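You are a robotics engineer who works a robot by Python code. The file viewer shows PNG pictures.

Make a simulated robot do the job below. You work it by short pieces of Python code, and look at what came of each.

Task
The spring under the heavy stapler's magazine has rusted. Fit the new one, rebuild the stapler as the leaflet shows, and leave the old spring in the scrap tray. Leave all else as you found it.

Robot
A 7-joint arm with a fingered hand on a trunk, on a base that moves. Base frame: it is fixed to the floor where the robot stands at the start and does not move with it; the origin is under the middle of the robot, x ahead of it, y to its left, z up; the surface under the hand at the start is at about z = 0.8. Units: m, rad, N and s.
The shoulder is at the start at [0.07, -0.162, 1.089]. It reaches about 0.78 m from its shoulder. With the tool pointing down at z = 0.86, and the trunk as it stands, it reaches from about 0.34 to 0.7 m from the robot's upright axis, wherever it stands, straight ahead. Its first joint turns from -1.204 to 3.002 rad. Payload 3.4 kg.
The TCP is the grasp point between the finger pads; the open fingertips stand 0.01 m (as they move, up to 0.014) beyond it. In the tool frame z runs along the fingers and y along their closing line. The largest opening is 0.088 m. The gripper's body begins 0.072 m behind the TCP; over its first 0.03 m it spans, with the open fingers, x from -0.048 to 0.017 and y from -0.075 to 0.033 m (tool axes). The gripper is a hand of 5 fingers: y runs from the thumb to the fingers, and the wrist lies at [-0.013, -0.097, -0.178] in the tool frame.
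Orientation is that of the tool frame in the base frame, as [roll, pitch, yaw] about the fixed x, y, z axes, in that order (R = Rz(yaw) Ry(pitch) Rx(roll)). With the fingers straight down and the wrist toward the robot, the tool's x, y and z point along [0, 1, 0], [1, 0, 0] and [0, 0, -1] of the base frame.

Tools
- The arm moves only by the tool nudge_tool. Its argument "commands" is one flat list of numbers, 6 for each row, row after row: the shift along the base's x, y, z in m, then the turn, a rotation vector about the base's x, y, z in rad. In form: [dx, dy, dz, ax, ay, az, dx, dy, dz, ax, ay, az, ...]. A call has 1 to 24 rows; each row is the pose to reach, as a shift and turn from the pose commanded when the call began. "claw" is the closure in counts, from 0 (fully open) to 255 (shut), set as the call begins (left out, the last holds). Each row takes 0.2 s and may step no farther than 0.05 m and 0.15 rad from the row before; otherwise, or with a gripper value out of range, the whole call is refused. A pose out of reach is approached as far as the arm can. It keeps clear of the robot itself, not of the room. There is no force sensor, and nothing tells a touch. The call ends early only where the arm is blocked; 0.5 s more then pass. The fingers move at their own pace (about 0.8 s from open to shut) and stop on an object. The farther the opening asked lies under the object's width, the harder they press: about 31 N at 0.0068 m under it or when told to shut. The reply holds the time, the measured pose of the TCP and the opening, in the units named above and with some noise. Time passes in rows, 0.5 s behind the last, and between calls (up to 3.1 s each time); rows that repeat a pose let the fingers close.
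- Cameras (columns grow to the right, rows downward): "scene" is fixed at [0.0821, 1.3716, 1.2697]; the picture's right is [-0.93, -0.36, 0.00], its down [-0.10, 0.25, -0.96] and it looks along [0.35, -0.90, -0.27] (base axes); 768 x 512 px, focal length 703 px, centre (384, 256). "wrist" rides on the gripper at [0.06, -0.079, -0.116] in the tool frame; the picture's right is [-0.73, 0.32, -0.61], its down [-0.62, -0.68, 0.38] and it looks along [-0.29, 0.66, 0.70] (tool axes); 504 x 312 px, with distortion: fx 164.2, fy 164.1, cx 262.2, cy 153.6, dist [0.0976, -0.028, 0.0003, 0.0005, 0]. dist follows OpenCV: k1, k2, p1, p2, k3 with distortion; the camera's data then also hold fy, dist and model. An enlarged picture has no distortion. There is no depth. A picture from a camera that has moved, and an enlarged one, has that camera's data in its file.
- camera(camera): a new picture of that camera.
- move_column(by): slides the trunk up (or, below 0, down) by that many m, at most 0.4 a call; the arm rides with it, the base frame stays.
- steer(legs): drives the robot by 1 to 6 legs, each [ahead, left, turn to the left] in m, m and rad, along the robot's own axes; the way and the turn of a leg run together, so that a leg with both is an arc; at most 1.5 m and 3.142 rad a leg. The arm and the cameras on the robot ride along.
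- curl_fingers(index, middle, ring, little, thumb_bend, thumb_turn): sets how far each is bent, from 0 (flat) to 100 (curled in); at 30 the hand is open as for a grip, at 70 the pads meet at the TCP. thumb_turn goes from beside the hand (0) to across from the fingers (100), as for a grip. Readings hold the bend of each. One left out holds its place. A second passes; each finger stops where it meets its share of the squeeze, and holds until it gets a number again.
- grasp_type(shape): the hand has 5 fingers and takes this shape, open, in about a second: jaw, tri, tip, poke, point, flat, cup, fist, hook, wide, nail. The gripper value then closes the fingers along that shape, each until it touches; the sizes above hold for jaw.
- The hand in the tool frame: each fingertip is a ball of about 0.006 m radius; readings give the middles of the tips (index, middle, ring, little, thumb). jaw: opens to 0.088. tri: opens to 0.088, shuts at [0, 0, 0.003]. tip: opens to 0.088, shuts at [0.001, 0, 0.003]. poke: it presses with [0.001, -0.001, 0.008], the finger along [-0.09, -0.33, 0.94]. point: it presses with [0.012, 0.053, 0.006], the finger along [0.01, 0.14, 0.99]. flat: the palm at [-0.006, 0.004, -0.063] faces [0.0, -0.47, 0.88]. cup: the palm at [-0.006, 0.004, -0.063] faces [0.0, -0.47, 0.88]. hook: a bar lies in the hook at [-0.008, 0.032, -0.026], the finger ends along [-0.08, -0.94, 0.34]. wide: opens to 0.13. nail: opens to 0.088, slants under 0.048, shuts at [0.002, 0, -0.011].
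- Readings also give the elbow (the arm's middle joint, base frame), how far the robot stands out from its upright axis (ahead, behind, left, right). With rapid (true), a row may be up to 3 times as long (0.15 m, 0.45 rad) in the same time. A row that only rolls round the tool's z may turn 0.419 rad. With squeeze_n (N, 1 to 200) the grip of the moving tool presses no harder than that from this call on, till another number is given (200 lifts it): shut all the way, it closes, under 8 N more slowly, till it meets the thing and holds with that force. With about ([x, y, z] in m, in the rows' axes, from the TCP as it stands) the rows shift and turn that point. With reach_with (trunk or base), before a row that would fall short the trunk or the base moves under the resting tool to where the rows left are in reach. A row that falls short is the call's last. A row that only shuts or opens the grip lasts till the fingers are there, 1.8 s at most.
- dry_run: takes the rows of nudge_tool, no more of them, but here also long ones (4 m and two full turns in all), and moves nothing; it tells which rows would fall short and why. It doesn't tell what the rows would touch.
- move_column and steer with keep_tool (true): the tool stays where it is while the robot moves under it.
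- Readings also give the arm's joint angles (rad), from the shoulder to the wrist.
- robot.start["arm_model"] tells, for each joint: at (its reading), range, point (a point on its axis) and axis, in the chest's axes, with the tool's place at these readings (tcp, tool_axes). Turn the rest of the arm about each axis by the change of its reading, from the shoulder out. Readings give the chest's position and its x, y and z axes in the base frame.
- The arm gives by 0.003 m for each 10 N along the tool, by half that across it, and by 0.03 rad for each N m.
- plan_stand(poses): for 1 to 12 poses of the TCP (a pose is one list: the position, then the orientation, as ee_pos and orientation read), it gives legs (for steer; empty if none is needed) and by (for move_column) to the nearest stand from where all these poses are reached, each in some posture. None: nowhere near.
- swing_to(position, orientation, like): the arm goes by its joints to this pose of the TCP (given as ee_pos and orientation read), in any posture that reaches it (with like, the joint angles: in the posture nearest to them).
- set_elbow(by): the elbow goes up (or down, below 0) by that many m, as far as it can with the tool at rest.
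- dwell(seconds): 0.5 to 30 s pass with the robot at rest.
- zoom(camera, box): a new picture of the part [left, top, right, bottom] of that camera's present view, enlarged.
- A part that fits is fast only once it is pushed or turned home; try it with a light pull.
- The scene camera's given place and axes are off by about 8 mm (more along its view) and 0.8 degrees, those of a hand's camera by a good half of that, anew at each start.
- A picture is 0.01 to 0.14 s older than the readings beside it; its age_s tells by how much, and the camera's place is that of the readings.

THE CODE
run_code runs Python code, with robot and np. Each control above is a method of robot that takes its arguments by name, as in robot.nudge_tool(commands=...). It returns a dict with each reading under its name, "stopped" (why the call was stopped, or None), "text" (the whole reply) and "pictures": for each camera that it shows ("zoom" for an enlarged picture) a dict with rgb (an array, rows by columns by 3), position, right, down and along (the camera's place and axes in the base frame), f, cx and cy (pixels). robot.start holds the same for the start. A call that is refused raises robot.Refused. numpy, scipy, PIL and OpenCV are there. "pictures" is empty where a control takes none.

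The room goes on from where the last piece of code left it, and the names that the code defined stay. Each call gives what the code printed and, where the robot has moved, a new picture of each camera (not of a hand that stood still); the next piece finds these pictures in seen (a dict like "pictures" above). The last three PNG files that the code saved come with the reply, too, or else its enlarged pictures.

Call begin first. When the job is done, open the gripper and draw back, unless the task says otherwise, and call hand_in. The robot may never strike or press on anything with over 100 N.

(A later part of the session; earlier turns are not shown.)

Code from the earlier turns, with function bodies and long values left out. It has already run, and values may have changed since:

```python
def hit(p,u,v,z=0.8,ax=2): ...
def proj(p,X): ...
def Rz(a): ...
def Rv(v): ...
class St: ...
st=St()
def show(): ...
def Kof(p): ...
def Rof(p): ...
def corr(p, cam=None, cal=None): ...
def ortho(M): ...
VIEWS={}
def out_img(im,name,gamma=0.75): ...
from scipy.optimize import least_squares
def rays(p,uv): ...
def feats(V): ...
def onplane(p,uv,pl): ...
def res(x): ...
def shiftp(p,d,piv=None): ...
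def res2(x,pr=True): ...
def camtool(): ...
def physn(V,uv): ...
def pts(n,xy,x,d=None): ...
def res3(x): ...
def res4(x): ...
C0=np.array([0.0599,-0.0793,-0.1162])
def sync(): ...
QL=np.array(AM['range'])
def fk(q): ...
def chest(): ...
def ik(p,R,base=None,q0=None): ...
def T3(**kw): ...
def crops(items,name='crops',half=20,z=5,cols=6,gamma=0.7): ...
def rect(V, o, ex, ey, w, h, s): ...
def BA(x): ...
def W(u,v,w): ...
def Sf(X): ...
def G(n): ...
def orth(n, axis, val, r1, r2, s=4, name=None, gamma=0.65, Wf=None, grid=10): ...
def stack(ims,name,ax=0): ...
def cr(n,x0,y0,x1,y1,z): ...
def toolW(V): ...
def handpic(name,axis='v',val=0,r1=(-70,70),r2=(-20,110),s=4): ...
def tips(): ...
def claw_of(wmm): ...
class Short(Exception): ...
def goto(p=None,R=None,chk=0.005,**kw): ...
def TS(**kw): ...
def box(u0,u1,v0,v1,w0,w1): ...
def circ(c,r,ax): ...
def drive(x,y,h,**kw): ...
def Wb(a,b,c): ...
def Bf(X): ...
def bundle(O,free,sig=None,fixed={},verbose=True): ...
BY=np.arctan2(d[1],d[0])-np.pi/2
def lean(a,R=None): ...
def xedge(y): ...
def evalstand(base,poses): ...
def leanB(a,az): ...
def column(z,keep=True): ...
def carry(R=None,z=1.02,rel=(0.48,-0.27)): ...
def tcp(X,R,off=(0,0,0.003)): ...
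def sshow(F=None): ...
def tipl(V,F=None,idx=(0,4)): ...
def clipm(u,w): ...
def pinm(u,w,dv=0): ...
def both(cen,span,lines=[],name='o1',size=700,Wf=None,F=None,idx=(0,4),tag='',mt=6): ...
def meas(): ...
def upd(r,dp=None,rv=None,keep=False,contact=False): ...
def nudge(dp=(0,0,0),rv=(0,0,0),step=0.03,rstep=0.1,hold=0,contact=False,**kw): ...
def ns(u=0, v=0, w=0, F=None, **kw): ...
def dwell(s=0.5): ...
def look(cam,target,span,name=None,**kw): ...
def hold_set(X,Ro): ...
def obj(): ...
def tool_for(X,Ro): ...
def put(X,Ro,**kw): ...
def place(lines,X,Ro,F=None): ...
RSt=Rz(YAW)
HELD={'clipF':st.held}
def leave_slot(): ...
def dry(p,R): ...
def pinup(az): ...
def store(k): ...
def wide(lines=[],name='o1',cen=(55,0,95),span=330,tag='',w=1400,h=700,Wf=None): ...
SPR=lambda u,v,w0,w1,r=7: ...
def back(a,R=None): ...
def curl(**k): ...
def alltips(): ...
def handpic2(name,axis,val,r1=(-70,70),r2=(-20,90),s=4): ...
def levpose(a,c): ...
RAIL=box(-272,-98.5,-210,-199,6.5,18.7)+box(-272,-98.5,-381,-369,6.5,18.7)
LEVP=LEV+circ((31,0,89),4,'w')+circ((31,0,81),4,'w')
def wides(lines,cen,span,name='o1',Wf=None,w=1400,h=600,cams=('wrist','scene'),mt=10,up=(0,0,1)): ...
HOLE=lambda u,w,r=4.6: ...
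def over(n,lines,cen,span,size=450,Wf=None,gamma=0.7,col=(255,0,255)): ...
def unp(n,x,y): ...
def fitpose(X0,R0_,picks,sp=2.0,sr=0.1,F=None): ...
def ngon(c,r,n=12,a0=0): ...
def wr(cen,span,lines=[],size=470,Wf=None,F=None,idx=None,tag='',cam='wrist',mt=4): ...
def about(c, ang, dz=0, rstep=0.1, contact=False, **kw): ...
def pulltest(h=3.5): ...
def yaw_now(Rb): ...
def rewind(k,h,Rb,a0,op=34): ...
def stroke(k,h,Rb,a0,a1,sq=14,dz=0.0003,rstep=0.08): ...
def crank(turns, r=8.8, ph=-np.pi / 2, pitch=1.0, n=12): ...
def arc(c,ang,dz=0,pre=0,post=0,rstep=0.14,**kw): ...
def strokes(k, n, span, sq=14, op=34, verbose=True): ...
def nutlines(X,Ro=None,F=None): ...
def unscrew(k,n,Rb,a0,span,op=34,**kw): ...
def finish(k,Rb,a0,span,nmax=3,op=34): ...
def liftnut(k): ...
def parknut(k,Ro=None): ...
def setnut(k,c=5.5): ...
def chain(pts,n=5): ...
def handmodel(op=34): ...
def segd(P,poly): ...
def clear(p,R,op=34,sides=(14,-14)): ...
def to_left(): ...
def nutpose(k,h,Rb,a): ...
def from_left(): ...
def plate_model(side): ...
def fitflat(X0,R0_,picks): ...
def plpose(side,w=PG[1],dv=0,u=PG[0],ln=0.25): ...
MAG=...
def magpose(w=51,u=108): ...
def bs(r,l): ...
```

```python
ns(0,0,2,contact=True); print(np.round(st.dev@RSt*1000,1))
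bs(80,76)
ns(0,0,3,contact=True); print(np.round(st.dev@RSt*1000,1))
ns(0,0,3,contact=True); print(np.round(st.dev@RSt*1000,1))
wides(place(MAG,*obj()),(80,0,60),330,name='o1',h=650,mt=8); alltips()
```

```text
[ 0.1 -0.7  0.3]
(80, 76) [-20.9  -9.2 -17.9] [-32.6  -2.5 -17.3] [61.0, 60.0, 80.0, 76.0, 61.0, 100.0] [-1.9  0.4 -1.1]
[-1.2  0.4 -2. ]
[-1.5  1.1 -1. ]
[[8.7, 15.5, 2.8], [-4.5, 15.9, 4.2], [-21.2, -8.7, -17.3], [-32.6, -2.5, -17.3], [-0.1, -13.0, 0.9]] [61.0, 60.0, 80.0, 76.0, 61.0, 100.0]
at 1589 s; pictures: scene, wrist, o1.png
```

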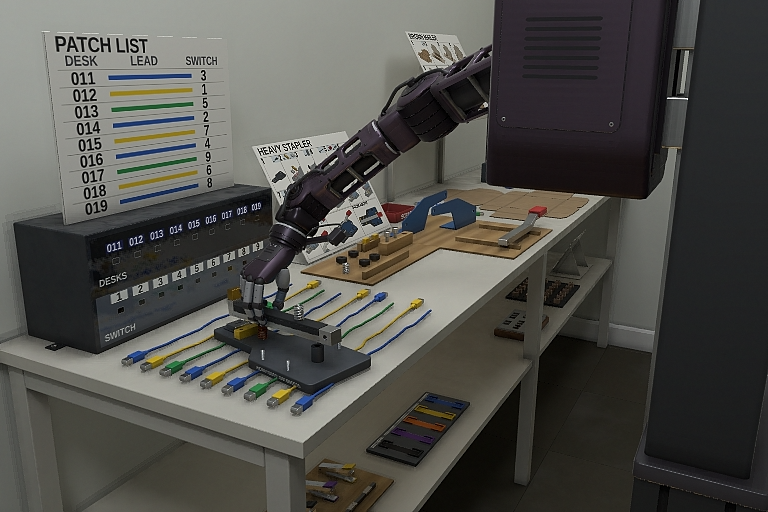

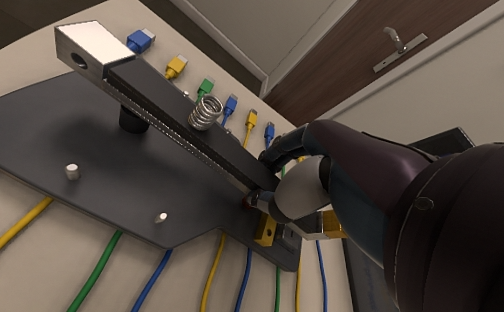

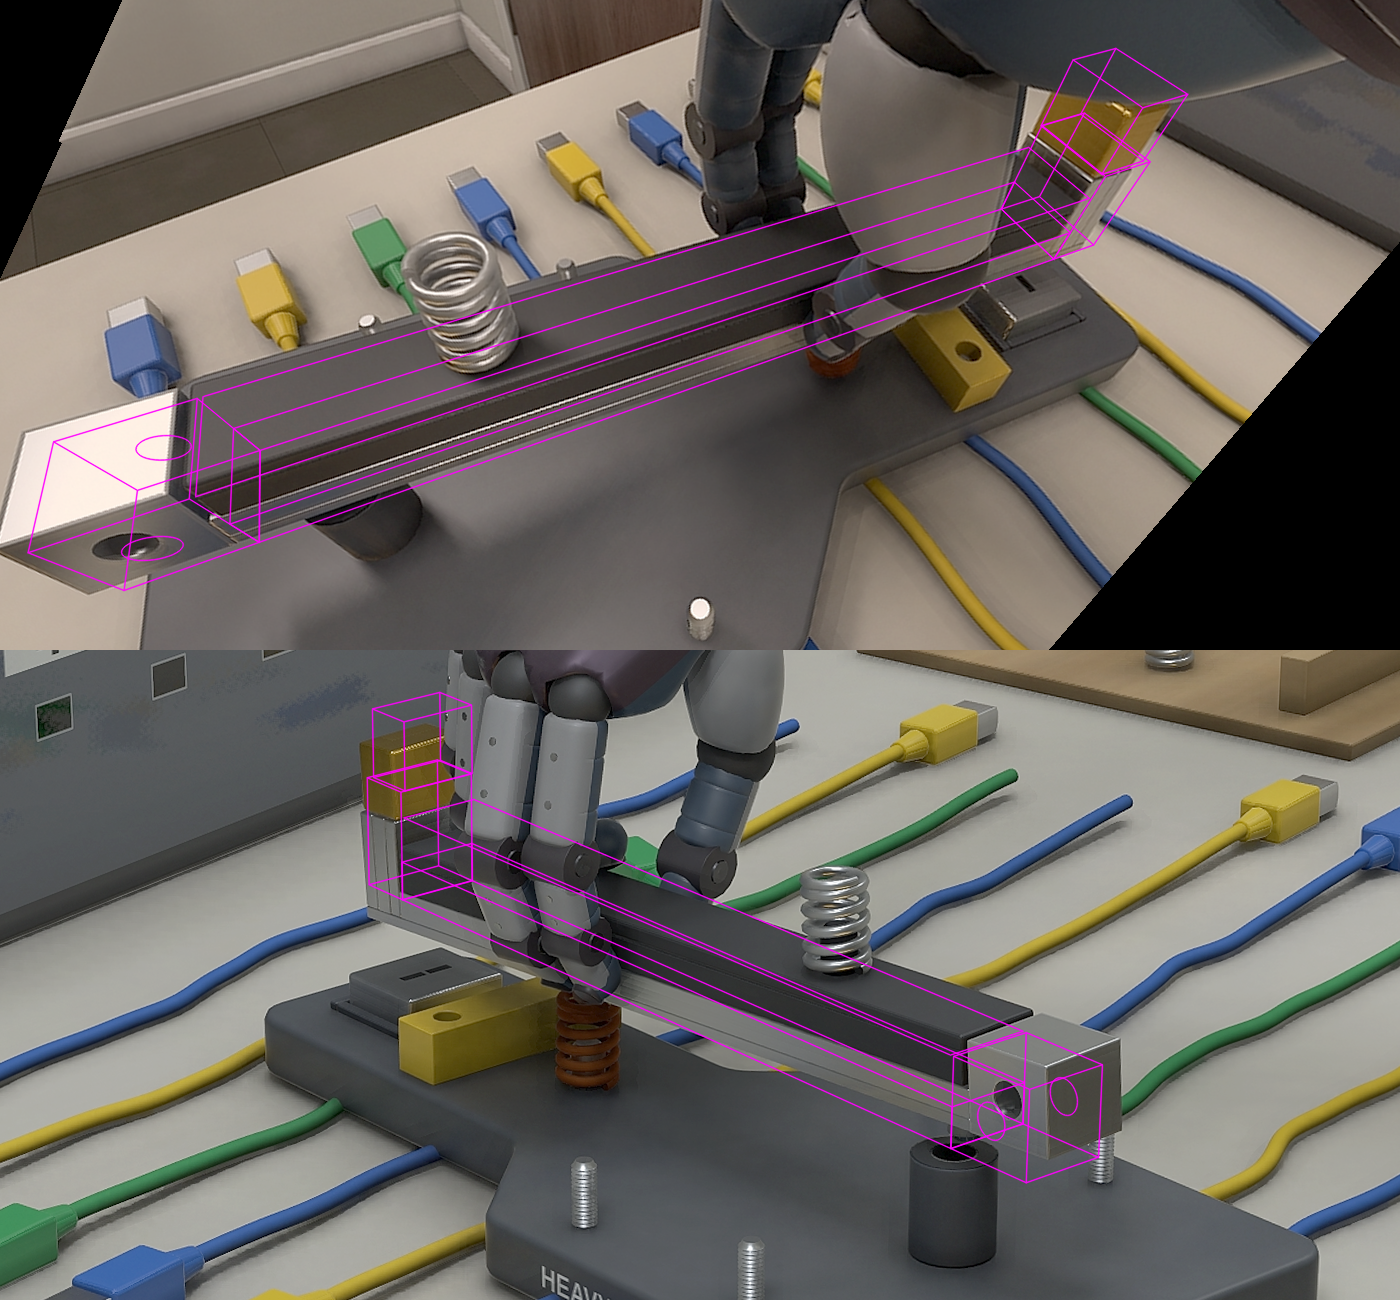

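```python
for i in range(3):
    ns(0,0,3,contact=True); print(np.round(st.dev@RSt*1000,1))
ns(0,0,8,step=0.003)
bs(81,77); dwell(1)
wides(place(MAG,*obj()),(80,0,72),330,name='o1',h=650,mt=8); alltips()
both((-15,0,78),70,[],name='o2',idx=None,size=600)
```

```text
[-1.4  0.2 -0.4]
[-1.7  0.2 -0.3]
[-1.9  0.6 -0.6]
(81, 77) [-21.5 -13.  -20. ] [-31.   -2.6 -18.1] [61.0, 60.0, 82.0, 77.0, 61.0, 100.0] [-0.5  0.3 -0.3]
[[8.7, 15.5, 2.8], [-4.5, 15.9, 4.2], [-19.7, -11.8, -19.9], [-31.0, -2.6, -18.1], [-0.1, -13.0, 0.9]] [61.0, 60.0, 82.0, 77.0, 61.0, 100.0]
at 1594 s; pictures: scene, wrist, o1.png, o2.png
```

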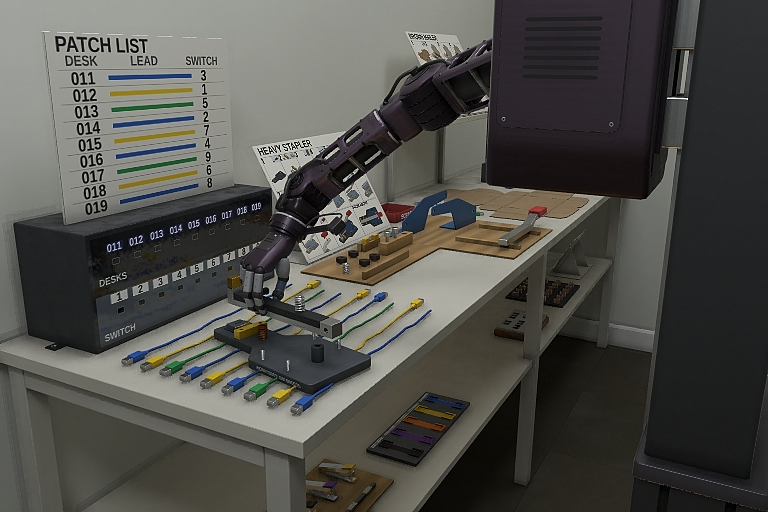

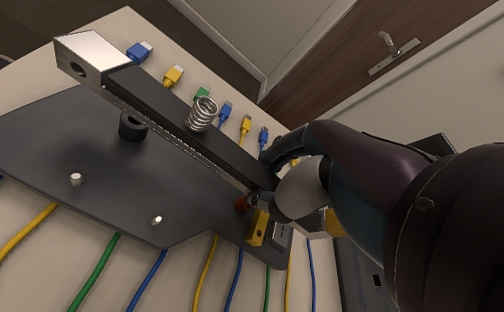

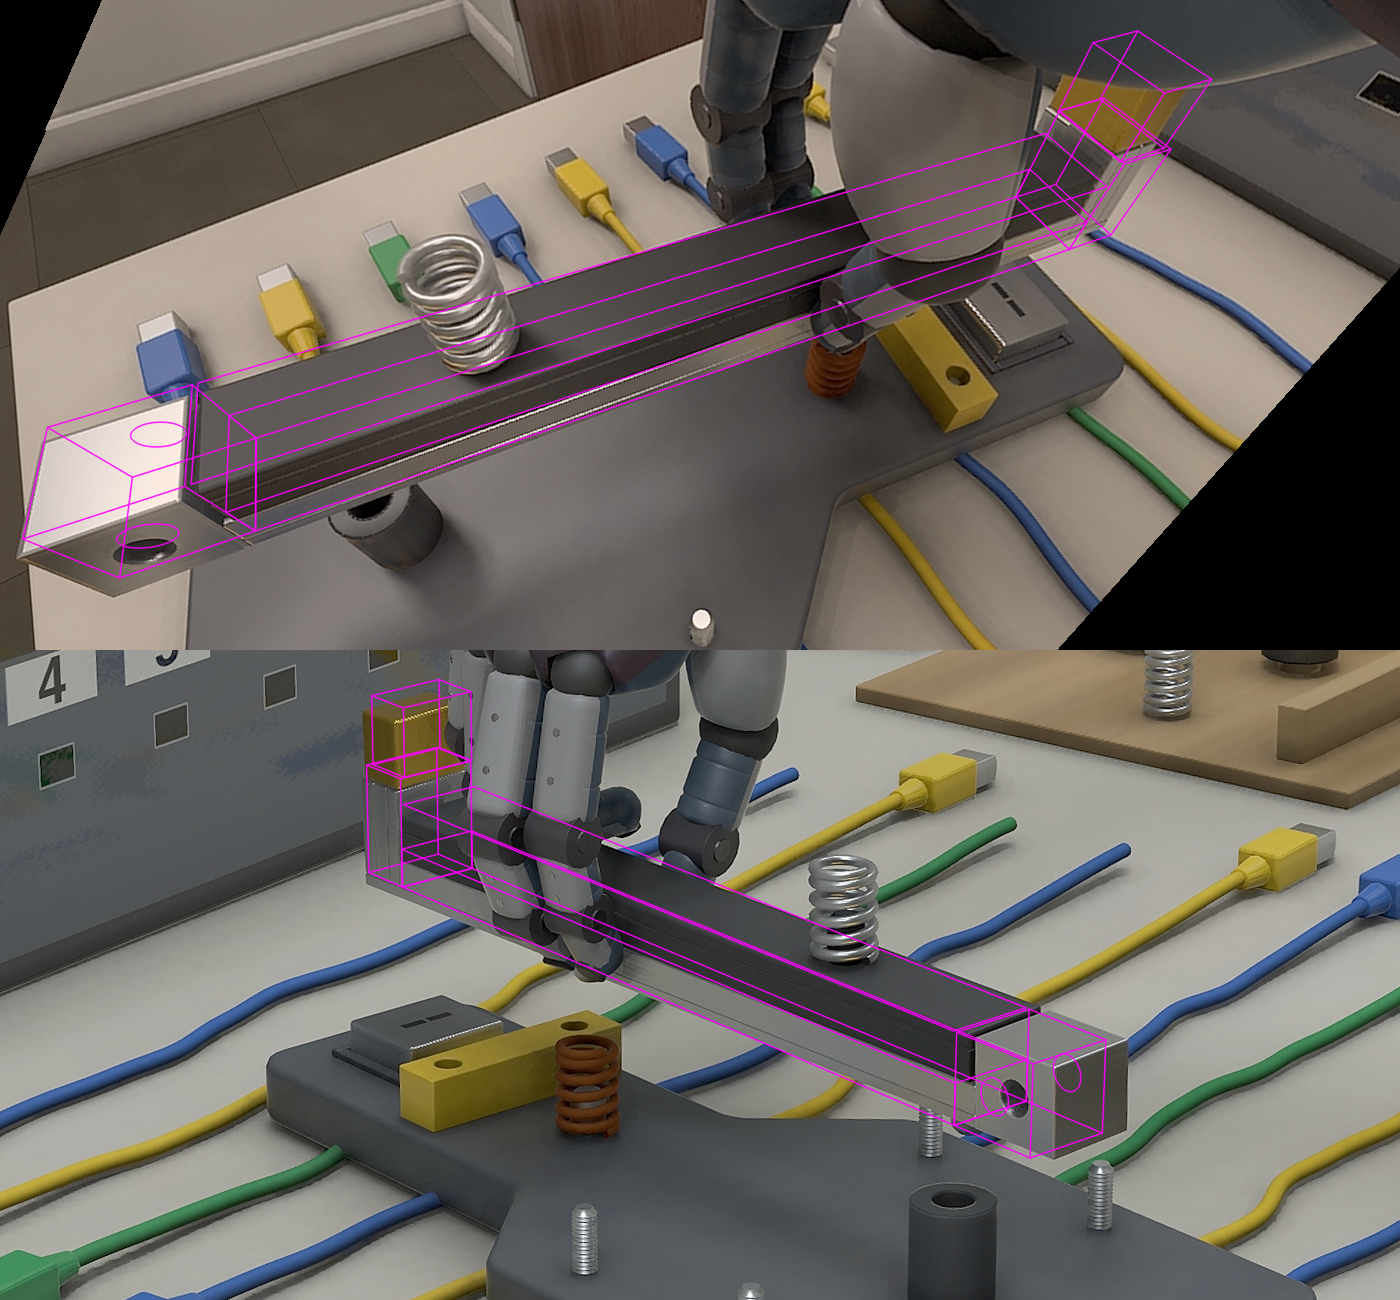

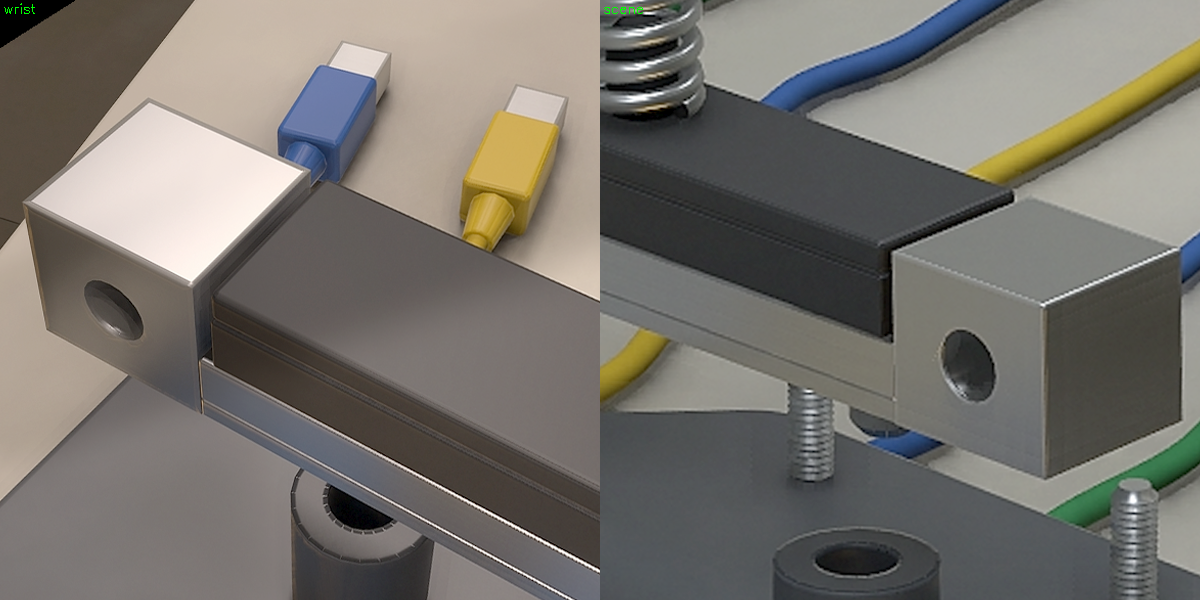

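```python
pk=[((-44,11,65),'scene',(445,305)),((-44,-11,65),'scene',(582,249)),((-44,11,43),'scene',(447,479)),((-32.5,11,53.7),'scene',(369,366)),
((-44,-11,65),'wrist',(24,203)),((-44,11,65),'wrist',(149,99)),((-20,11,65),'wrist',(309,171)),((-20,-11,65),'wrist',(192,286)),((-44,-11,43),'wrist',(47,329)),
((195,11,43),'sceneW',(366,233)),((181,11,71.5),'sceneW',(398,140)),((181,-11,71.5),'wristW',(1116,154))]
X,Ro=fitpose(*obj(),pk,sp=10,sr=0.3); hold_set(X,Ro); HELD['mag']=st.held
RmB=Rz(BY-np.pi/2); XmB=Wb(-152,-231.5,18.7-43); MST=(-0.07,-0.22,-0.135,1.27)
print(evalstand(MST,[tool_for(XmB+[0,0,h],RmB) for h in (0,0.15)]), RAIL[:1])
print(unp('scene',278,428), Sf(hit(G('scene'),*unp('scene',257,558),0.843)) if True else '')
```

```text
shift [-1.18 -5.94 -0.43] rot deg [-3.22  0.    1.45] res mm [-1.42 -0.17 -1.99 -0.6  -1.04 -0.02 -0.69  0.1  -0.83 -0.42 -1.24  0.53 -0.85  0.69 -0.57 -0.02 -1.08  0.51  0.34 -0.89 -0.7  -0.8  -1.18  0.97]
[0.65, 0.44] [[(-272, -210, 6.5), (-272, -210, 18.7)]]
[277.9314 424.9902] [-7.5614 -0.1153 43.    ]
at 1594 s; pictures: none, as the robot has not moved
```

```python
X,Ro=obj(); put(W(0,0,60),RSt,step=0.008,rstep=0.02)
ns(0,0,85,step=0.012)
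nudge((0,0,0),(0,0,-1.35),rstep=0.05)
carry(z=1.02); print(st.w); alltips()
im=look('wrist',obj()[0]+obj()[1]@np.array([0.06,0,0.06]),0.33,'x',w=1200,h=600,maxt=6,savef=False)['rgb']; stack([im],'o2')
drive(0.03,0.2,-0.135); drive(*MST[:3]); column(MST[3])
put(XmB+[0,0,0.14],RmB,step=0.02,rstep=0.04); put(XmB+[0,0,0.03],RmB,step=0.012)
wides(place(MAG,*obj(),Bf)+RAIL,(-152,-300,50),360,name='o1',Wf=Wb,h=650); alltips()
```

```text
0.0146
[[8.1, 15.3, 3.1], [-4.7, 16.5, 3.3], [-22.3, -8.6, -16.1], [-31.0, -2.6, -18.1], [-0.8, -13.8, 0.5]] [62.0, 59.0, 79.0, 77.0, 61.0, 100.0]
SHORT [-78.406  -45.2759  48.2003] 0.4134318655054382
time_s: 1613.3
ee_pos: [0.3689, -0.5539, 1.0166]
orientation: [3.035, -0.012, 1.821]
grip_width: 0.0146
shape: fingers
bend: [62.0, 59.0, 79.0, 77.0, 61.0, 100.0]
fingertips: [[0.0081, 0.0153, 0.0031], [-0.0047, 0.0165, 0.0033], [-0.0223, -0.0086, -0.0161], [-0.031, -0.0026, -0.0181], [-0.0008, -0.0138, 0.0005]]
joint angles: [0.244, 0.689, 0.066, 1.962, -2.234, 1.405, 3.019]
elbow: [0.0302, -0.5942, 1.0585]
out of reach, approached as far as the arm can: row 1 (row 1: joint 6, 7 at its end (1 is at the shoulder); short by 0.006 m and 0.035 rad)
joints allow a turn about the tool's z of: [0.0, -2.094]
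trunk travel left (down, up): [-0.767, 0.173]
robot x, y, heading: [-0.0733, -0.22, -0.136]
stands out: [0.531, 0.261, 0.261, 0.431]
chest position: [-0.0735, -0.2214, 1.2806]
chest axes: [[0.9908, -0.1355, -0.0009], [0.1355, 0.9908, 0.0021], [0.0006, -0.0022, 1.0]]
Traceback (most recent call last):
  File "code164", line 7, in <module>
    put(XmB+[0,0,0.14],RmB,step=0.02,rstep=0.04); put(XmB+[0,0,0.03],RmB,step=0.012)
    ~~~^^^^^^^^^^^^^^^^^^^^^^^^^^^^^^^^^^^^^^^^^
  File "code42", line 51, in put
    def put(X,Ro,**kw): return goto(*tool_for(X,Ro),**kw)
                               ~~~~^^^^^^^^^^^^^^^^^^^^^^
  File "code29", line 9, in goto
    print('SHORT',(st.p-p)*1000,er); print(r['text']); raise Short()
                                                       ^^^^^^^^^^^^^
Short
at 1613 s; pictures: scene, wrist, o2.png
```

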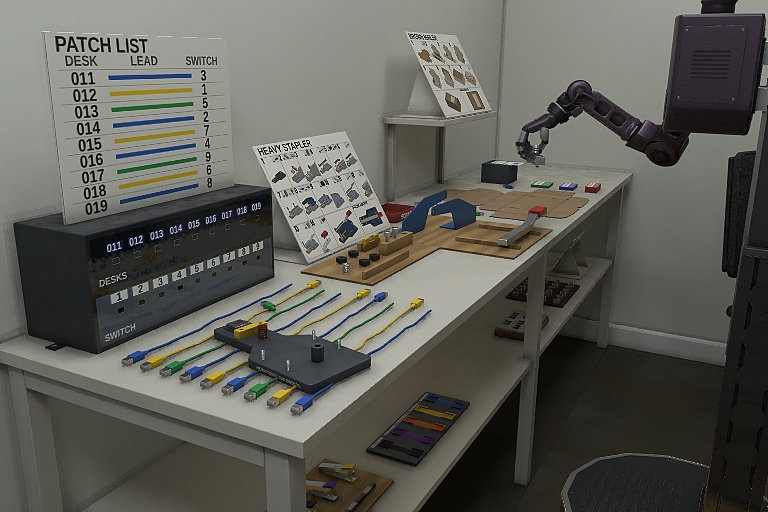

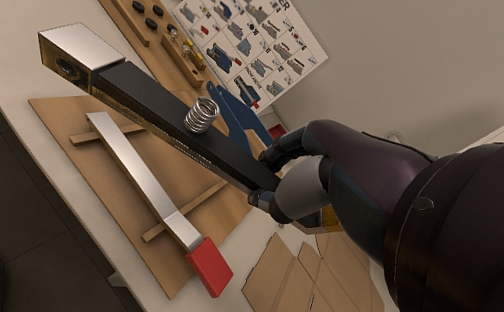

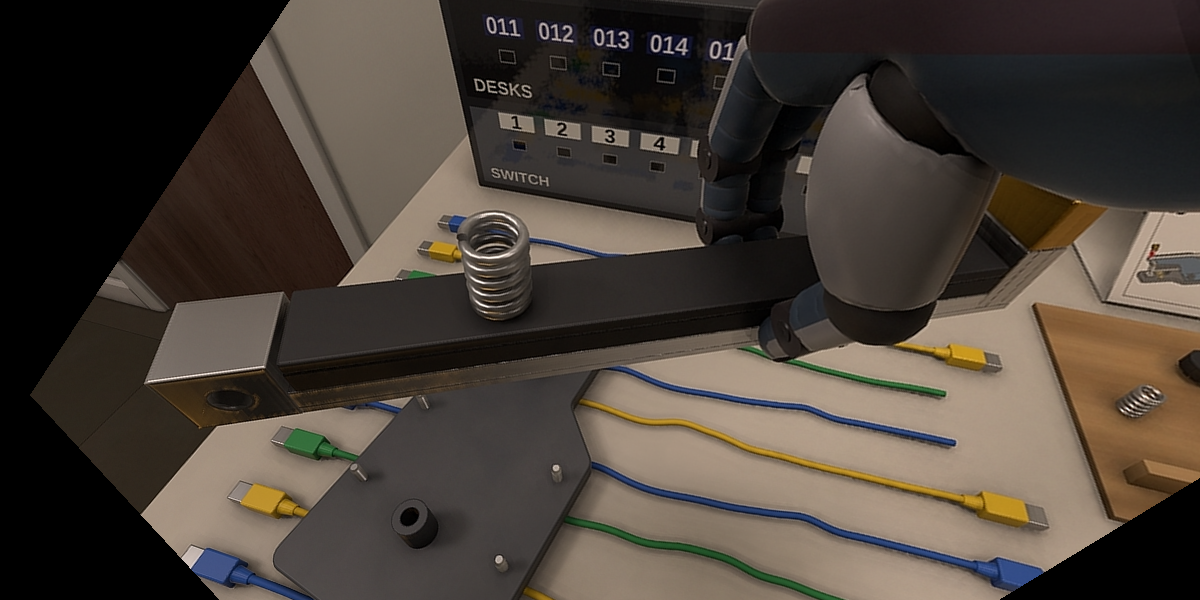

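```python
def dvec(): return np.round([st.q[5]*np.cos(st.q[4]),st.q[5]*np.sin(st.q[4])],2)
Rlev=lambda yaw: tool_for(XmB,Rz(yaw)@RmB)[1]
def rel(x,y,z):
    bx,by,bh=st.r['robot x, y, heading']; return np.array([bx,by,0])+Rz(bh)@np.array([x,y,z])
goto(st.p,Rlev(0.7),rstep=0.04); print(st.q,dvec())
goto(rel(0.52,-0.18,1.01),Rlev(1.1),rstep=0.04,step=0.015); print(st.q,dvec())
goto(rel(0.55,-0.12,0.98),Rlev(1.4),rstep=0.04,step=0.015); print(st.q,dvec())
column(1.42); print(st.q,dvec(),st.r['elbow'],st.p)
```

```text
[ 0.318  0.923 -0.15   1.84  -1.887  1.21   2.794] [-0.38 -1.15]
[ 0.717  0.812 -0.606  1.611 -1.691  1.218  2.498] [-0.15 -1.21]
[ 0.949  0.628 -0.902  1.265 -1.508  1.22   2.126] [ 0.08 -1.22]
[ 0.827  0.431 -0.915  0.794 -1.468  1.079  1.698] [ 0.11 -1.07] [0.1836, -0.5276, 1.2362] [ 0.4543 -0.4138  0.9799]
at 1624 s; pictures: scene, wrist
```

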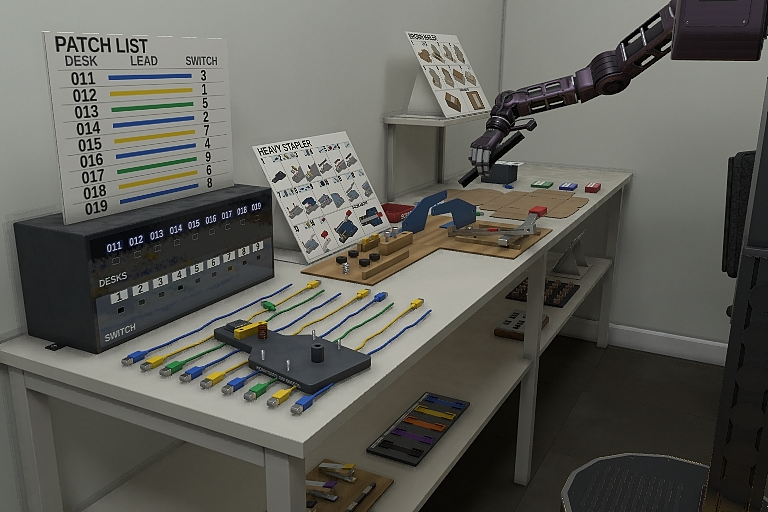

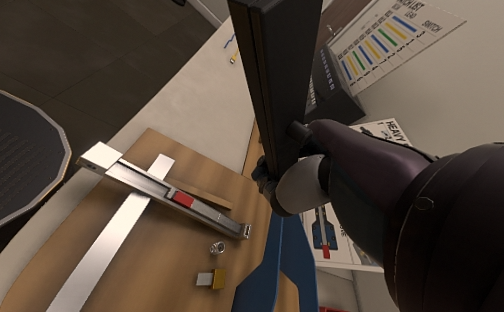

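```python
alltips(); show()
V=look('wrist',Wb(-150,-300,20),0.42,'F1',w=1400,h=1100,maxt=9,savef=False); stack([V['rgb']],'o1')
V=look('scene',Wb(-150,-300,30),0.40,'F1s',w=1400,h=500,maxt=8,savef=False)
V2=look('scene',st.p+[0,0,0.02],0.30,'F1c',w=1400,h=800,maxt=6,savef=False)
stack([(255*(V['rgb']/255.)**0.7).astype(np.uint8),(255*(V2['rgb']/255.)**0.7).astype(np.uint8)],'o2')
```

```text
[[7.3, 7.2, -0.2], [-5.9, 8.0, 1.3], [-19.1, -14.2, -22.5], [-31.0, -2.6, -18.1], [-0.1, 0.7, -4.2]] [71.0, 70.0, 83.0, 77.0, 66.0, 100.0]
t 1622.8 p [ 0.4543 -0.4138  0.9799] rpy [3.042, -0.001, 2.807] w 0.0 q [ 0.827  0.431 -0.915  0.794 -1.468  1.079  1.698] base [-0.0733, -0.22, -0.136] chest z 1.4191
at 1630 s; pictures: o1.png, o2.png
```

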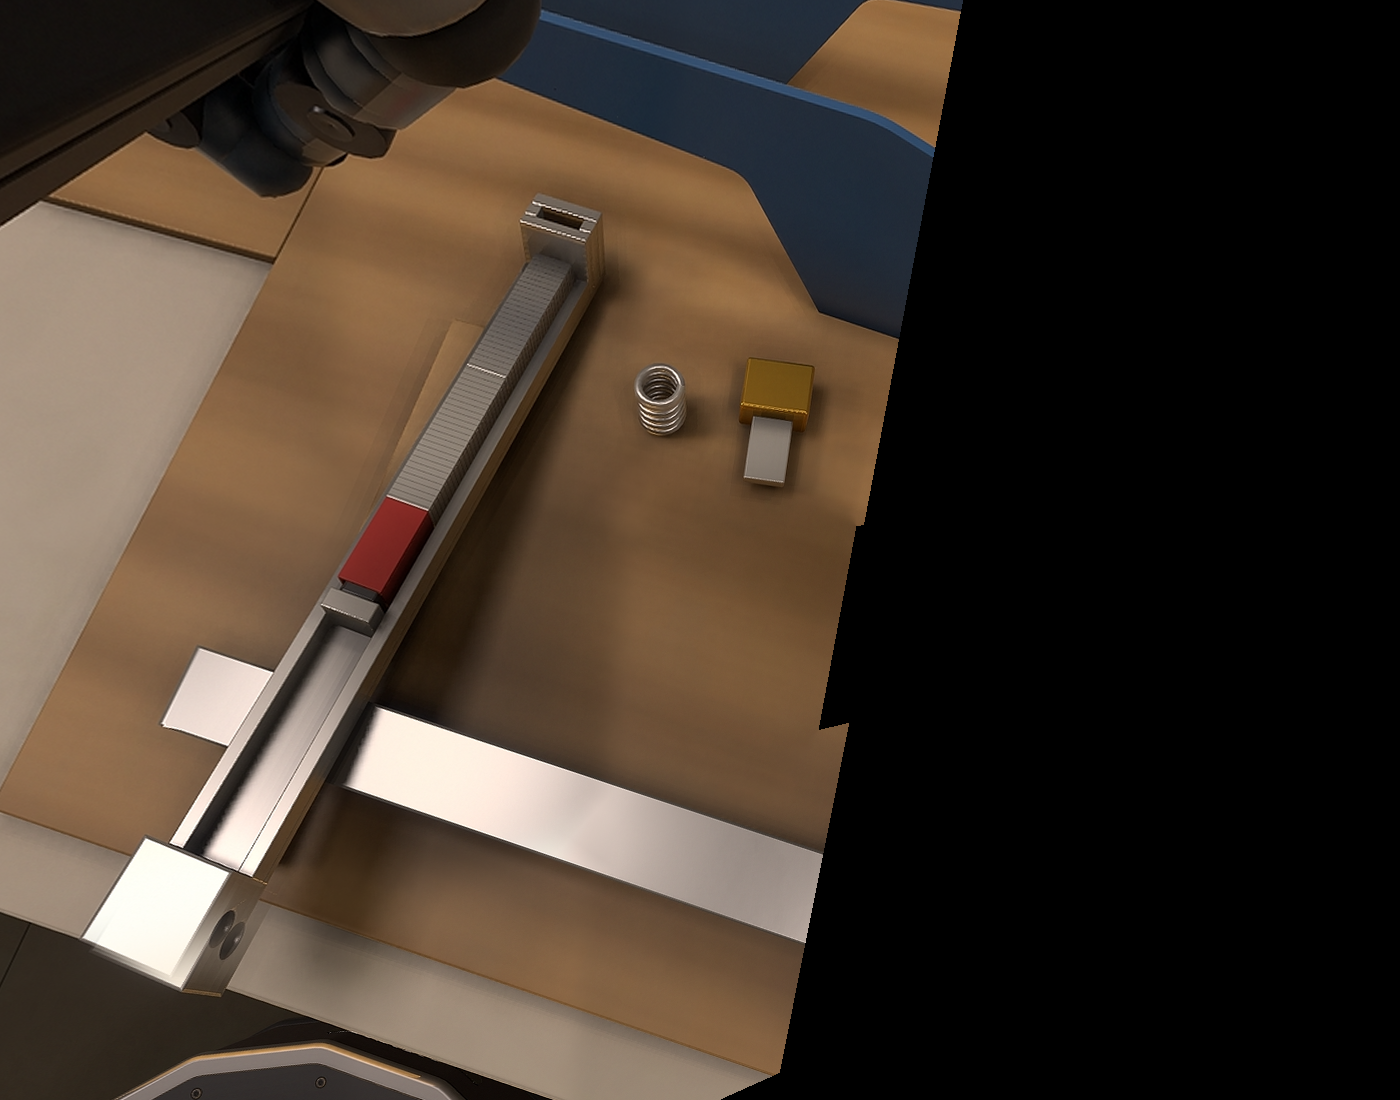

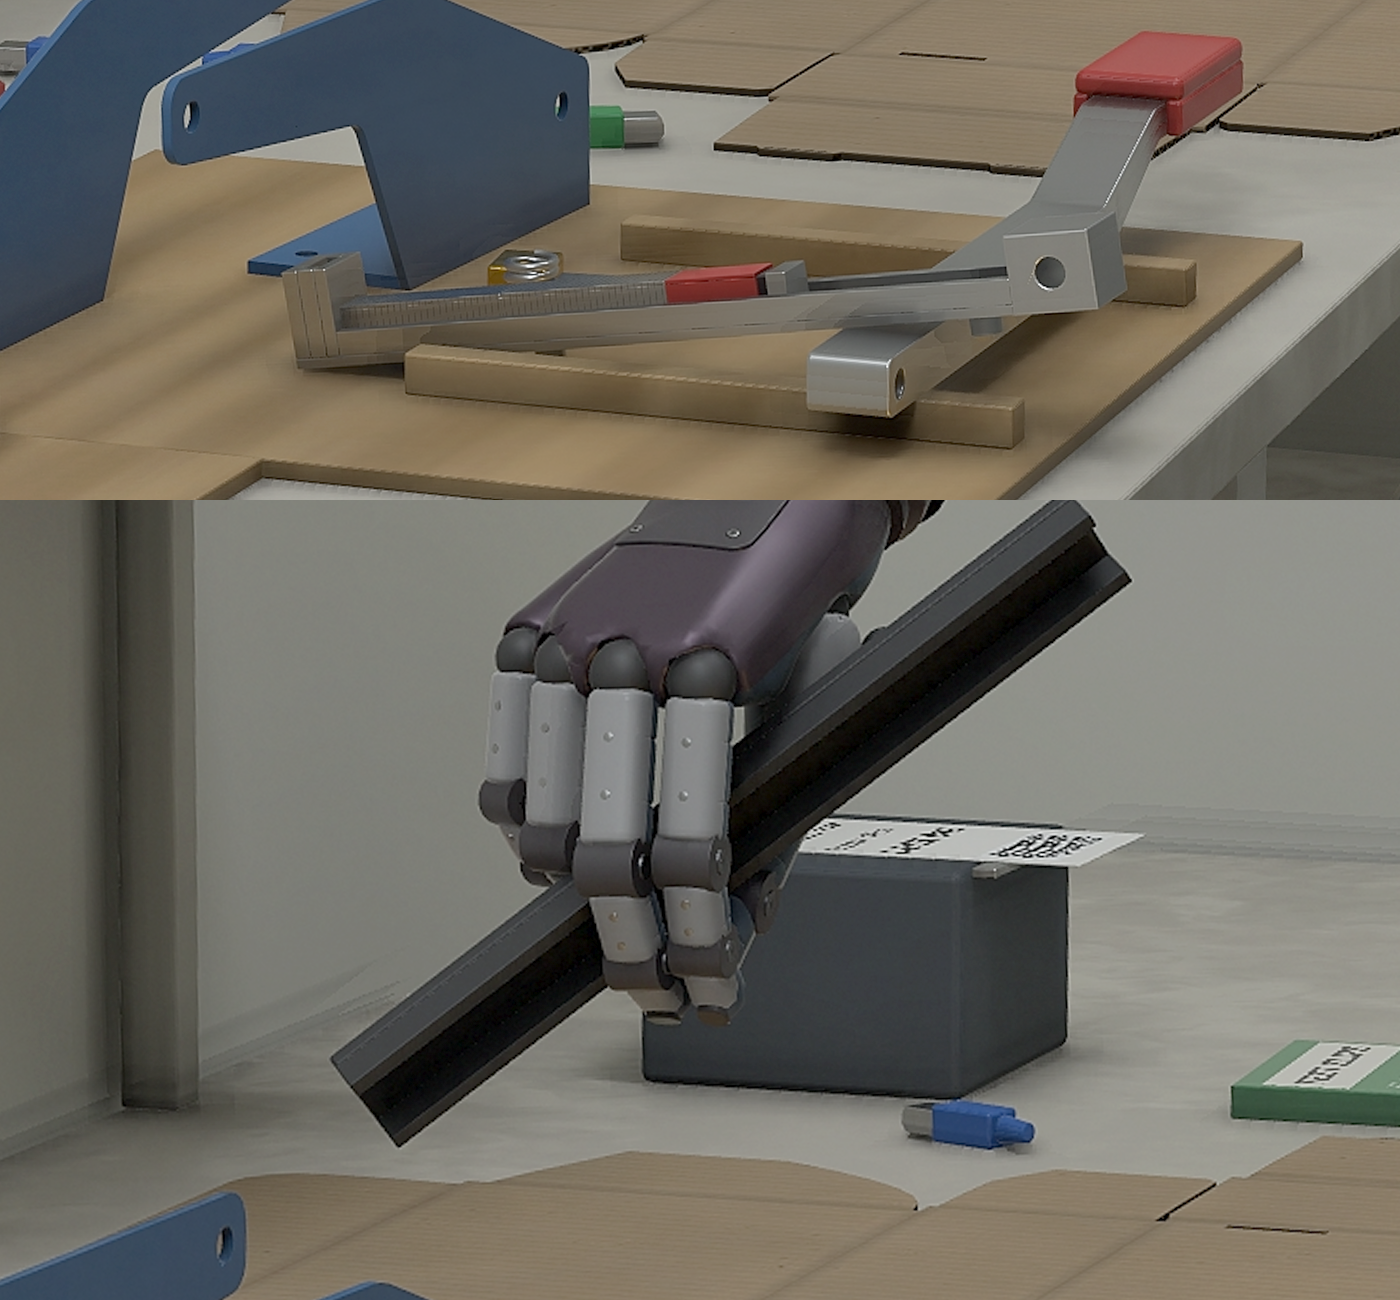

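```python
hp,hR=HELD['mag']; print('ball mid in magazine frame was',(hR.T@(np.array([0,0,0.0025])-hp)*1000).round(1),'thumb',(hR.T@(np.array([0,-0.013,0.0009])-hp)*1000).round(1))
print(LEVP if len(str(LEVP))<900 else str(LEVP)[:900])
V=look('wrist',st.p+st.R@np.array([0.03,0,-0.04]),0.30,'CV1',w=1100,h=900,maxt=8,savef=False,up=-st.R[:,2])
V2=look('scene',st.p+[0,0,0.035],0.26,'CV1s',w=1100,h=900,maxt=6,savef=False)
stack([(255*(V['rgb']/255.)**0.5).astype(np.uint8)],'o1'); stack([(255*(V2['rgb']/255.)**0.55).astype(np.uint8)],'o2')
```

```text
ball mid in magazine frame was [109.5   0.7  50.7] thumb [109.1 -12.4  51. ]
[[(212, -11, 89), (212, -11, 105), (21, -11, 105), (-28, -11, 122.5), (-106, -11, 122.5), (-106, -11, 112.5), (-30, -11, 112.5), (18, -11, 89), (212, -11, 89)], [(212, 11, 89), (212, 11, 105), (21, 11, 105), (-28, 11, 122.5), (-106, 11, 122.5), (-106, 11, 112.5), (-30, 11, 112.5), (18, 11, 89), (212, 11, 89)], [(212, -11, 105), (212, 11, 105)], [(np.float64(208.6), np.float64(11.0), np.float64(97.0)), (np.float64(208.53011566385615), np.float64(11.0), np.float64(97.79878161726788)), (np.float64(208.32258605561518), np.float64(11.0), np.float64(98.57329265929808)), (np.float64(207.9837168574084), np.float64(11.0), np.float64(99.3)), (np.float64(207.5238044383473), np.float64(11.0), np.float64(99.95682300455807)), (np.float64(206.9568230045581), np.float64(11.0), np.float64(100.5238044383473)), (np.float64(206.3), np.float64(11.0), np.float64(100.98371685740841)), (np.float64(205.573292659
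at 1630 s; pictures: o1.png, o2.png
```

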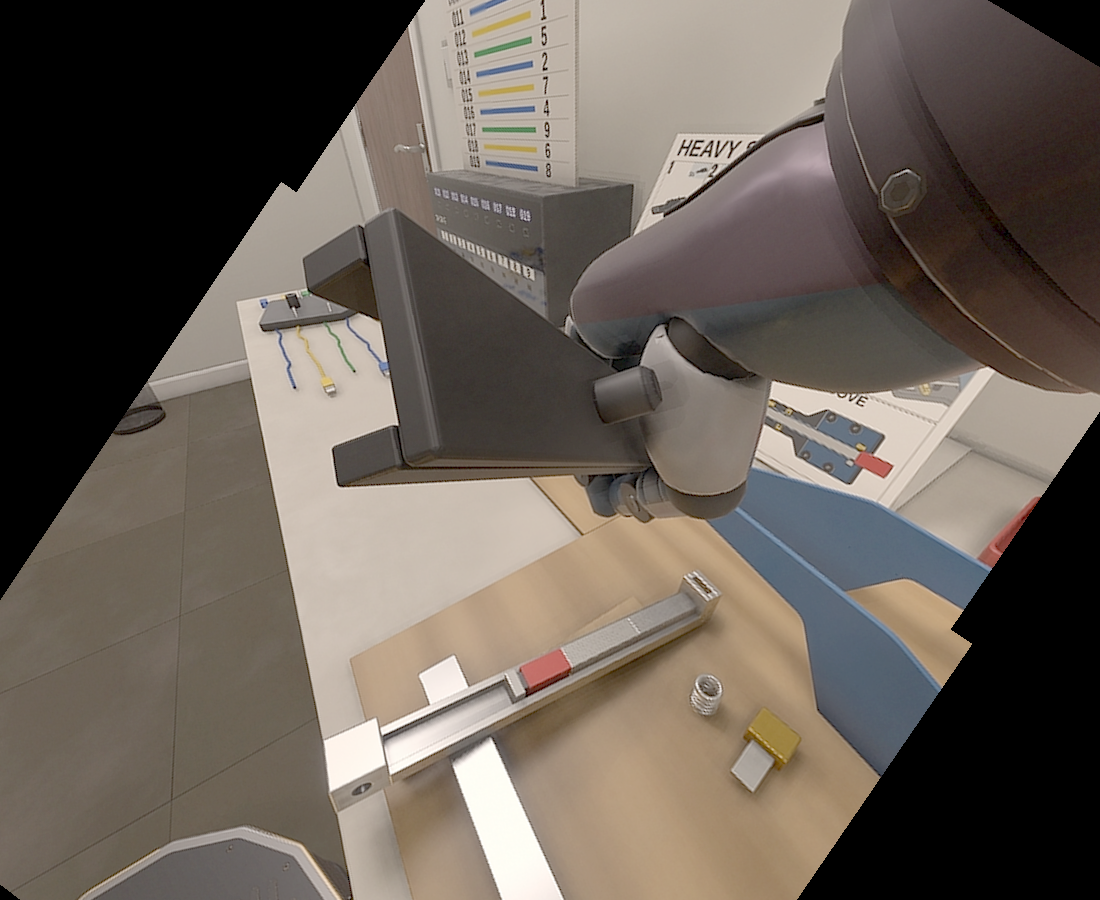

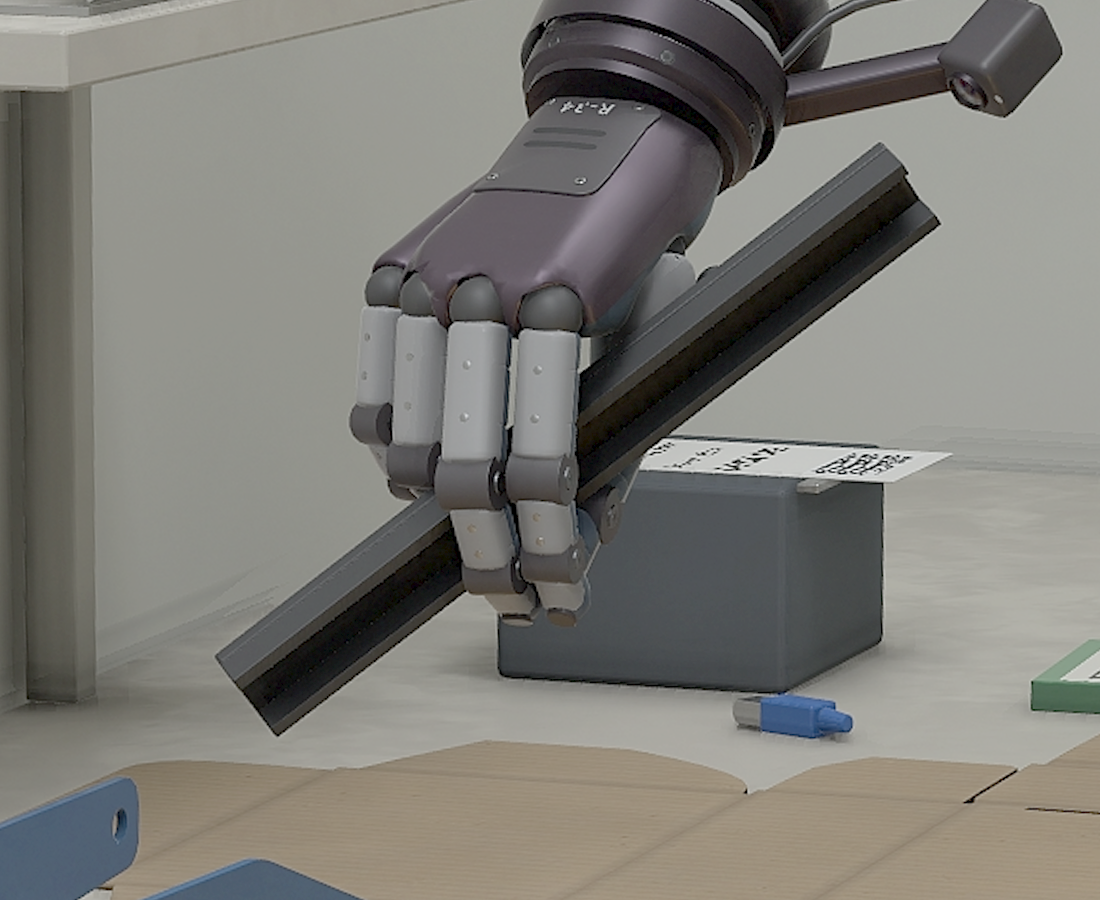

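```python
COV=box(-19,180,-11,11,53,65)+circ((31,0,77),4,'w')+circ((31,0,65),4,'w')
def fitpx(X0,R0_,picks,sp=100,sr=10):
    def pose(x): return X0+x[:3]/1000, Rv(x[3:])@R0_
    def f(x):
        X,Ro=pose(x); r=[]
        for m,n,xy in picks:
            V=G(n); Pw=X+Ro@np.array(m)/1000
            r.append((proj(V,Pw)[0]-np.array(xy,float))*np.linalg.norm(Pw-V['position'])/V['f']*1000*(0.5 if V['position'][1]>1.2 and Pw[1]<0.1 else 1))
        return np.concatenate(r+[x[:3]/sp*0.25,x[3:]/sr*0.25])
    s=least_squares(f,np.zeros(6),x_scale=[1,1,1,.01,.01,.01]); print('res',s.fun[:-6].round(1)); return pose(s.x)
X0,R0c=obj(); g=st.p; Rg=Rv(st.R[:,1]*0.6); 
pk=[((180,11,65),'CV1s',(216,656)),((180,11,53),'CV1s',(238,686)),((180,-11,53),'CV1s',(277,736)),((-19,11,65),'CV1s',(881,143)),((-19,11,53),'CV1s',(906,173)),((-19,-11,53),'CV1s',(941,222)),
((-19,11,65),'CV1',(393,209)),((-19,-11,65),'CV1',(437,458)),((-19,11,53),'CV1',(303,258)),((-19,-11,53),'CV1',(336,487)),((31,0,77),'CV1',(650,390))]
X,Ro=fitpx(g+Rg@(X0-g),Rg@R0c,pk); hold_set(X,Ro)
print('cover axes in tool',st.held[1].round(2))
print('tool axes in cover',st.held[1].T.round(2))
for nm,x in list(zip('imrlt',st.r['fingertips']))+[('cam',C0),('wrist',[-0.013,-0.097,-0.178])]:
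    print(nm,(st.held[1].T@(np.array(x)-st.held[0])*1000).round(1))
```

```text
res [-0.5  0.5 -0.5 -0.1 -0.1  0.9 -0.7 -0.1 -0.7 -1.1 -0.5  0.4  0.3 -0.2  0.3  0.6 -1.   0.2 -0.7  0.5  0.4 -0.6]
cover axes in tool [[-0.58 -0.08 -0.81]
 [ 0.5   0.76 -0.43]
 [ 0.65 -0.65 -0.4 ]]
tool axes in cover [[-0.58  0.5   0.65]
 [-0.08  0.76 -0.65]
 [-0.81 -0.43 -0.4 ]]
i [106.3 -22.1  43.6]
m [115.3 -21.4  53.4]
r [ 96.5 -21.6  83.1]
l [112.  -14.8  86. ]
t [104.7 -23.8  54. ]
cam [-42.2 -16.2  84. ]
wrist [-48.8  16.5 175.3]
at 1630 s; pictures: none, as the robot has not moved
```

```python
def covR(yaw,roll=np.radians(29),pitch=0): return Rz(yaw)@Rv(np.array([0,pitch,0]))@Rv(np.array([roll,0,0]))
def covpose(c,yaw,h,**k):
    Ro=covR(yaw,**k); X=np.array([c[0],c[1],0.8+h])-Ro@np.array([0.080,-0.011,0.053]); return tool_for(X,Ro)
p,R=covpose((0.46,-0.10),-0.87,0.022); print(R.round(2), p)
H=handmodel(0); P=np.array([p+R@h[:3]/1000 for h in H]); print('lowest',((P[:,2]-0.8)*1000-H[:,3]).min(),'cam',(p+R@C0),'wrist',p+R@np.array([-0.013,-0.097,-0.178]))
print(QL)
for S in [(-0.05,0.15,-0.3,1.30),(-0.05,0.25,-0.5,1.30),(0.0,0.35,-0.6,1.28),(-0.1,0.1,-0.135,1.3),(0.0,0.4,-0.9,1.28)]:
  for yaw in (-0.5,-0.87):
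    p,R=covpose((0.46,-0.10),yaw,0.022); q,e,m=ik(p,R,S,st.q); print(S,yaw,np.round(q,2),round(e,3),round(m,2))
```

```text
[[-0.13  0.98  0.13]
 [ 0.65  0.18 -0.74]
 [-0.75 -0.01 -0.66]] [ 0.4668 -0.1296  0.8138]
lowest -0.32830737061111925 cam [ 0.3662 -0.0193  0.8466] wrist [ 0.35   -0.0242  0.9423]
[[-1.1519  2.9671]
 [-0.4014  2.5656]
 [-2.5656  2.5656]
 [ 0.0349  2.5133]
 [-2.8623  2.8623]
 [-1.4137  1.4137]
 [-3.002   3.002 ]]
(-0.05, 0.15, -0.3, 1.3) -0.5 [ 0.31 -0.4   0.51  1.16 -2.86  0.42  1.13] 0.641 0.0
(-0.05, 0.15, -0.3, 1.3) -0.87 [ 0.45  0.14 -0.81  1.07 -0.61 -0.9   0.35] 0.0 0.52
(-0.05, 0.25, -0.5, 1.3) -0.5 [ 0.5  -0.14  0.06  0.77 -2.72  0.32  1.39] 0.002 0.14
(-0.05, 0.25, -0.5, 1.3) -0.87 [ 0.75  0.11 -1.26  0.71 -0.39 -0.65  0.56] 0.0 0.51
(0.0, 0.35, -0.6, 1.28) -0.5 [ 0.64  0.22 -0.65  0.75 -2.23  0.25  1.65] 0.001 0.62
(0.0, 0.35, -0.6, 1.28) -0.87 [ 0.75 -0.4   1.13  0.76 -2.86  0.3   0.62] 0.547 0.0
(-0.1, 0.1, -0.135, 1.3) -0.5 [ 0.45 -0.4   0.72  1.01 -2.86  0.28  1.04] 1.387 0.0
(-0.1, 0.1, -0.135, 1.3) -0.87 [ 0.52  0.1  -0.75  0.91 -0.64 -0.93  0.44] 0.0 0.49
(0.0, 0.4, -0.9, 1.28) -0.5 [ 0.9  -0.14 -0.78  0.2  -1.28  0.28  0.6 ] 4.274 0.17
(0.0, 0.4, -0.9, 1.28) -0.87 [ 0.92 -0.36  1.19  0.2  -2.77  0.09  0.32] 3.521 0.04
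at 1630 s; pictures: none, as the robot has not moved
```

```python
drive(0.0,0.25,-0.5); show()
S=list(st.r['robot x, y, heading'])+[1.30]
p,R=covpose((0.46,-0.10),-0.87,0.022); q1,e,m=ik(p,R,S,[0.75,0.11,-1.26,0.71,-0.39,-0.65,0.56]); print(q1,e,m)
```

```text
t 1633.7 p [ 0.4226 -0.1237  0.9797] rpy [3.042, 0.0, 2.44] w 0.0 q [ 0.829  0.428 -0.915  0.785 -1.466  1.08   1.693] base [-0.0007, 0.2518, -0.502] chest z 1.4195
[ 0.594   0.2834 -1.1362  1.0733 -0.4232 -0.7738  0.4405] 1.1412107688138436e-05 0.639924229829631
at 1634 s; pictures: scene, wrist
```

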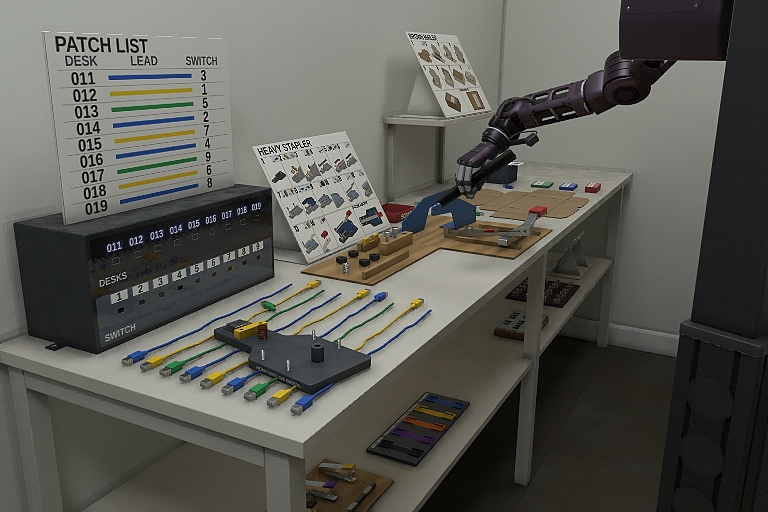

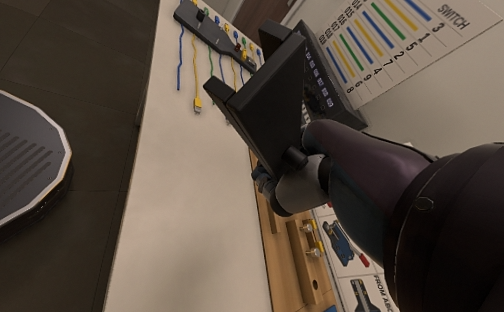

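```python
def fkw(q):
    cp,cR=chest(); a,B,_=fk(q); return cp+cR@a,cR@B
def jpath(q1,n):
    q0=st.q.copy(); p0,R0_=fkw(q0); out=[]
    for t in np.linspace(0,1,n+1)[1:]:
        p,R=fkw(q0*(1-t)+q1*t); out.append((p-p0+st.p,R@R0_.T@st.R))
    return out
for p,R in jpath(q1,8):
    X=p+R@st.held[0]; Ro=R@st.held[1]
    print(p.round(3),'front',(X+Ro@np.array([.18,0,.059])).round(3),'rear',(X+Ro@np.array([-.019,0,.059])).round(3),'cam',(p+R@C0).round(2))
```

```text
[ 0.465 -0.11   0.983] front [ 0.543 -0.102  0.979] rear [ 0.36  -0.103  1.058] cam [ 0.34 -0.13  1.06]
[ 0.499 -0.103  0.99 ] front [ 0.577 -0.101  1.   ] rear [ 0.383 -0.085  1.043] cam [ 0.36 -0.11  1.05]
[ 0.523 -0.104  0.996] front [ 0.598 -0.11   1.017] rear [ 0.404 -0.07   1.03 ] cam [ 0.38 -0.09  1.03]
[ 0.536 -0.111  0.997] front [ 0.607 -0.125  1.025] rear [ 0.419 -0.059  1.017] cam [ 0.39 -0.08  1.02]
[ 0.535 -0.121  0.99 ] front [ 0.603 -0.143  1.022] rear [ 0.428 -0.051  1.004] cam [ 0.39 -0.07  1.  ]
[ 0.522 -0.131  0.976] front [ 0.588 -0.16   1.007] rear [ 0.427 -0.044  0.988] cam [ 0.39 -0.05  0.99]
[ 0.497 -0.136  0.956] front [ 0.561 -0.172  0.983] rear [ 0.416 -0.036  0.969] cam [ 0.38 -0.04  0.98]
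[ 0.46  -0.134  0.933] front [ 0.523 -0.177  0.951] rear [ 0.395 -0.025  0.951] cam [ 0.36 -0.02  0.97]
at 1634 s; pictures: none, as the robot has not moved
```

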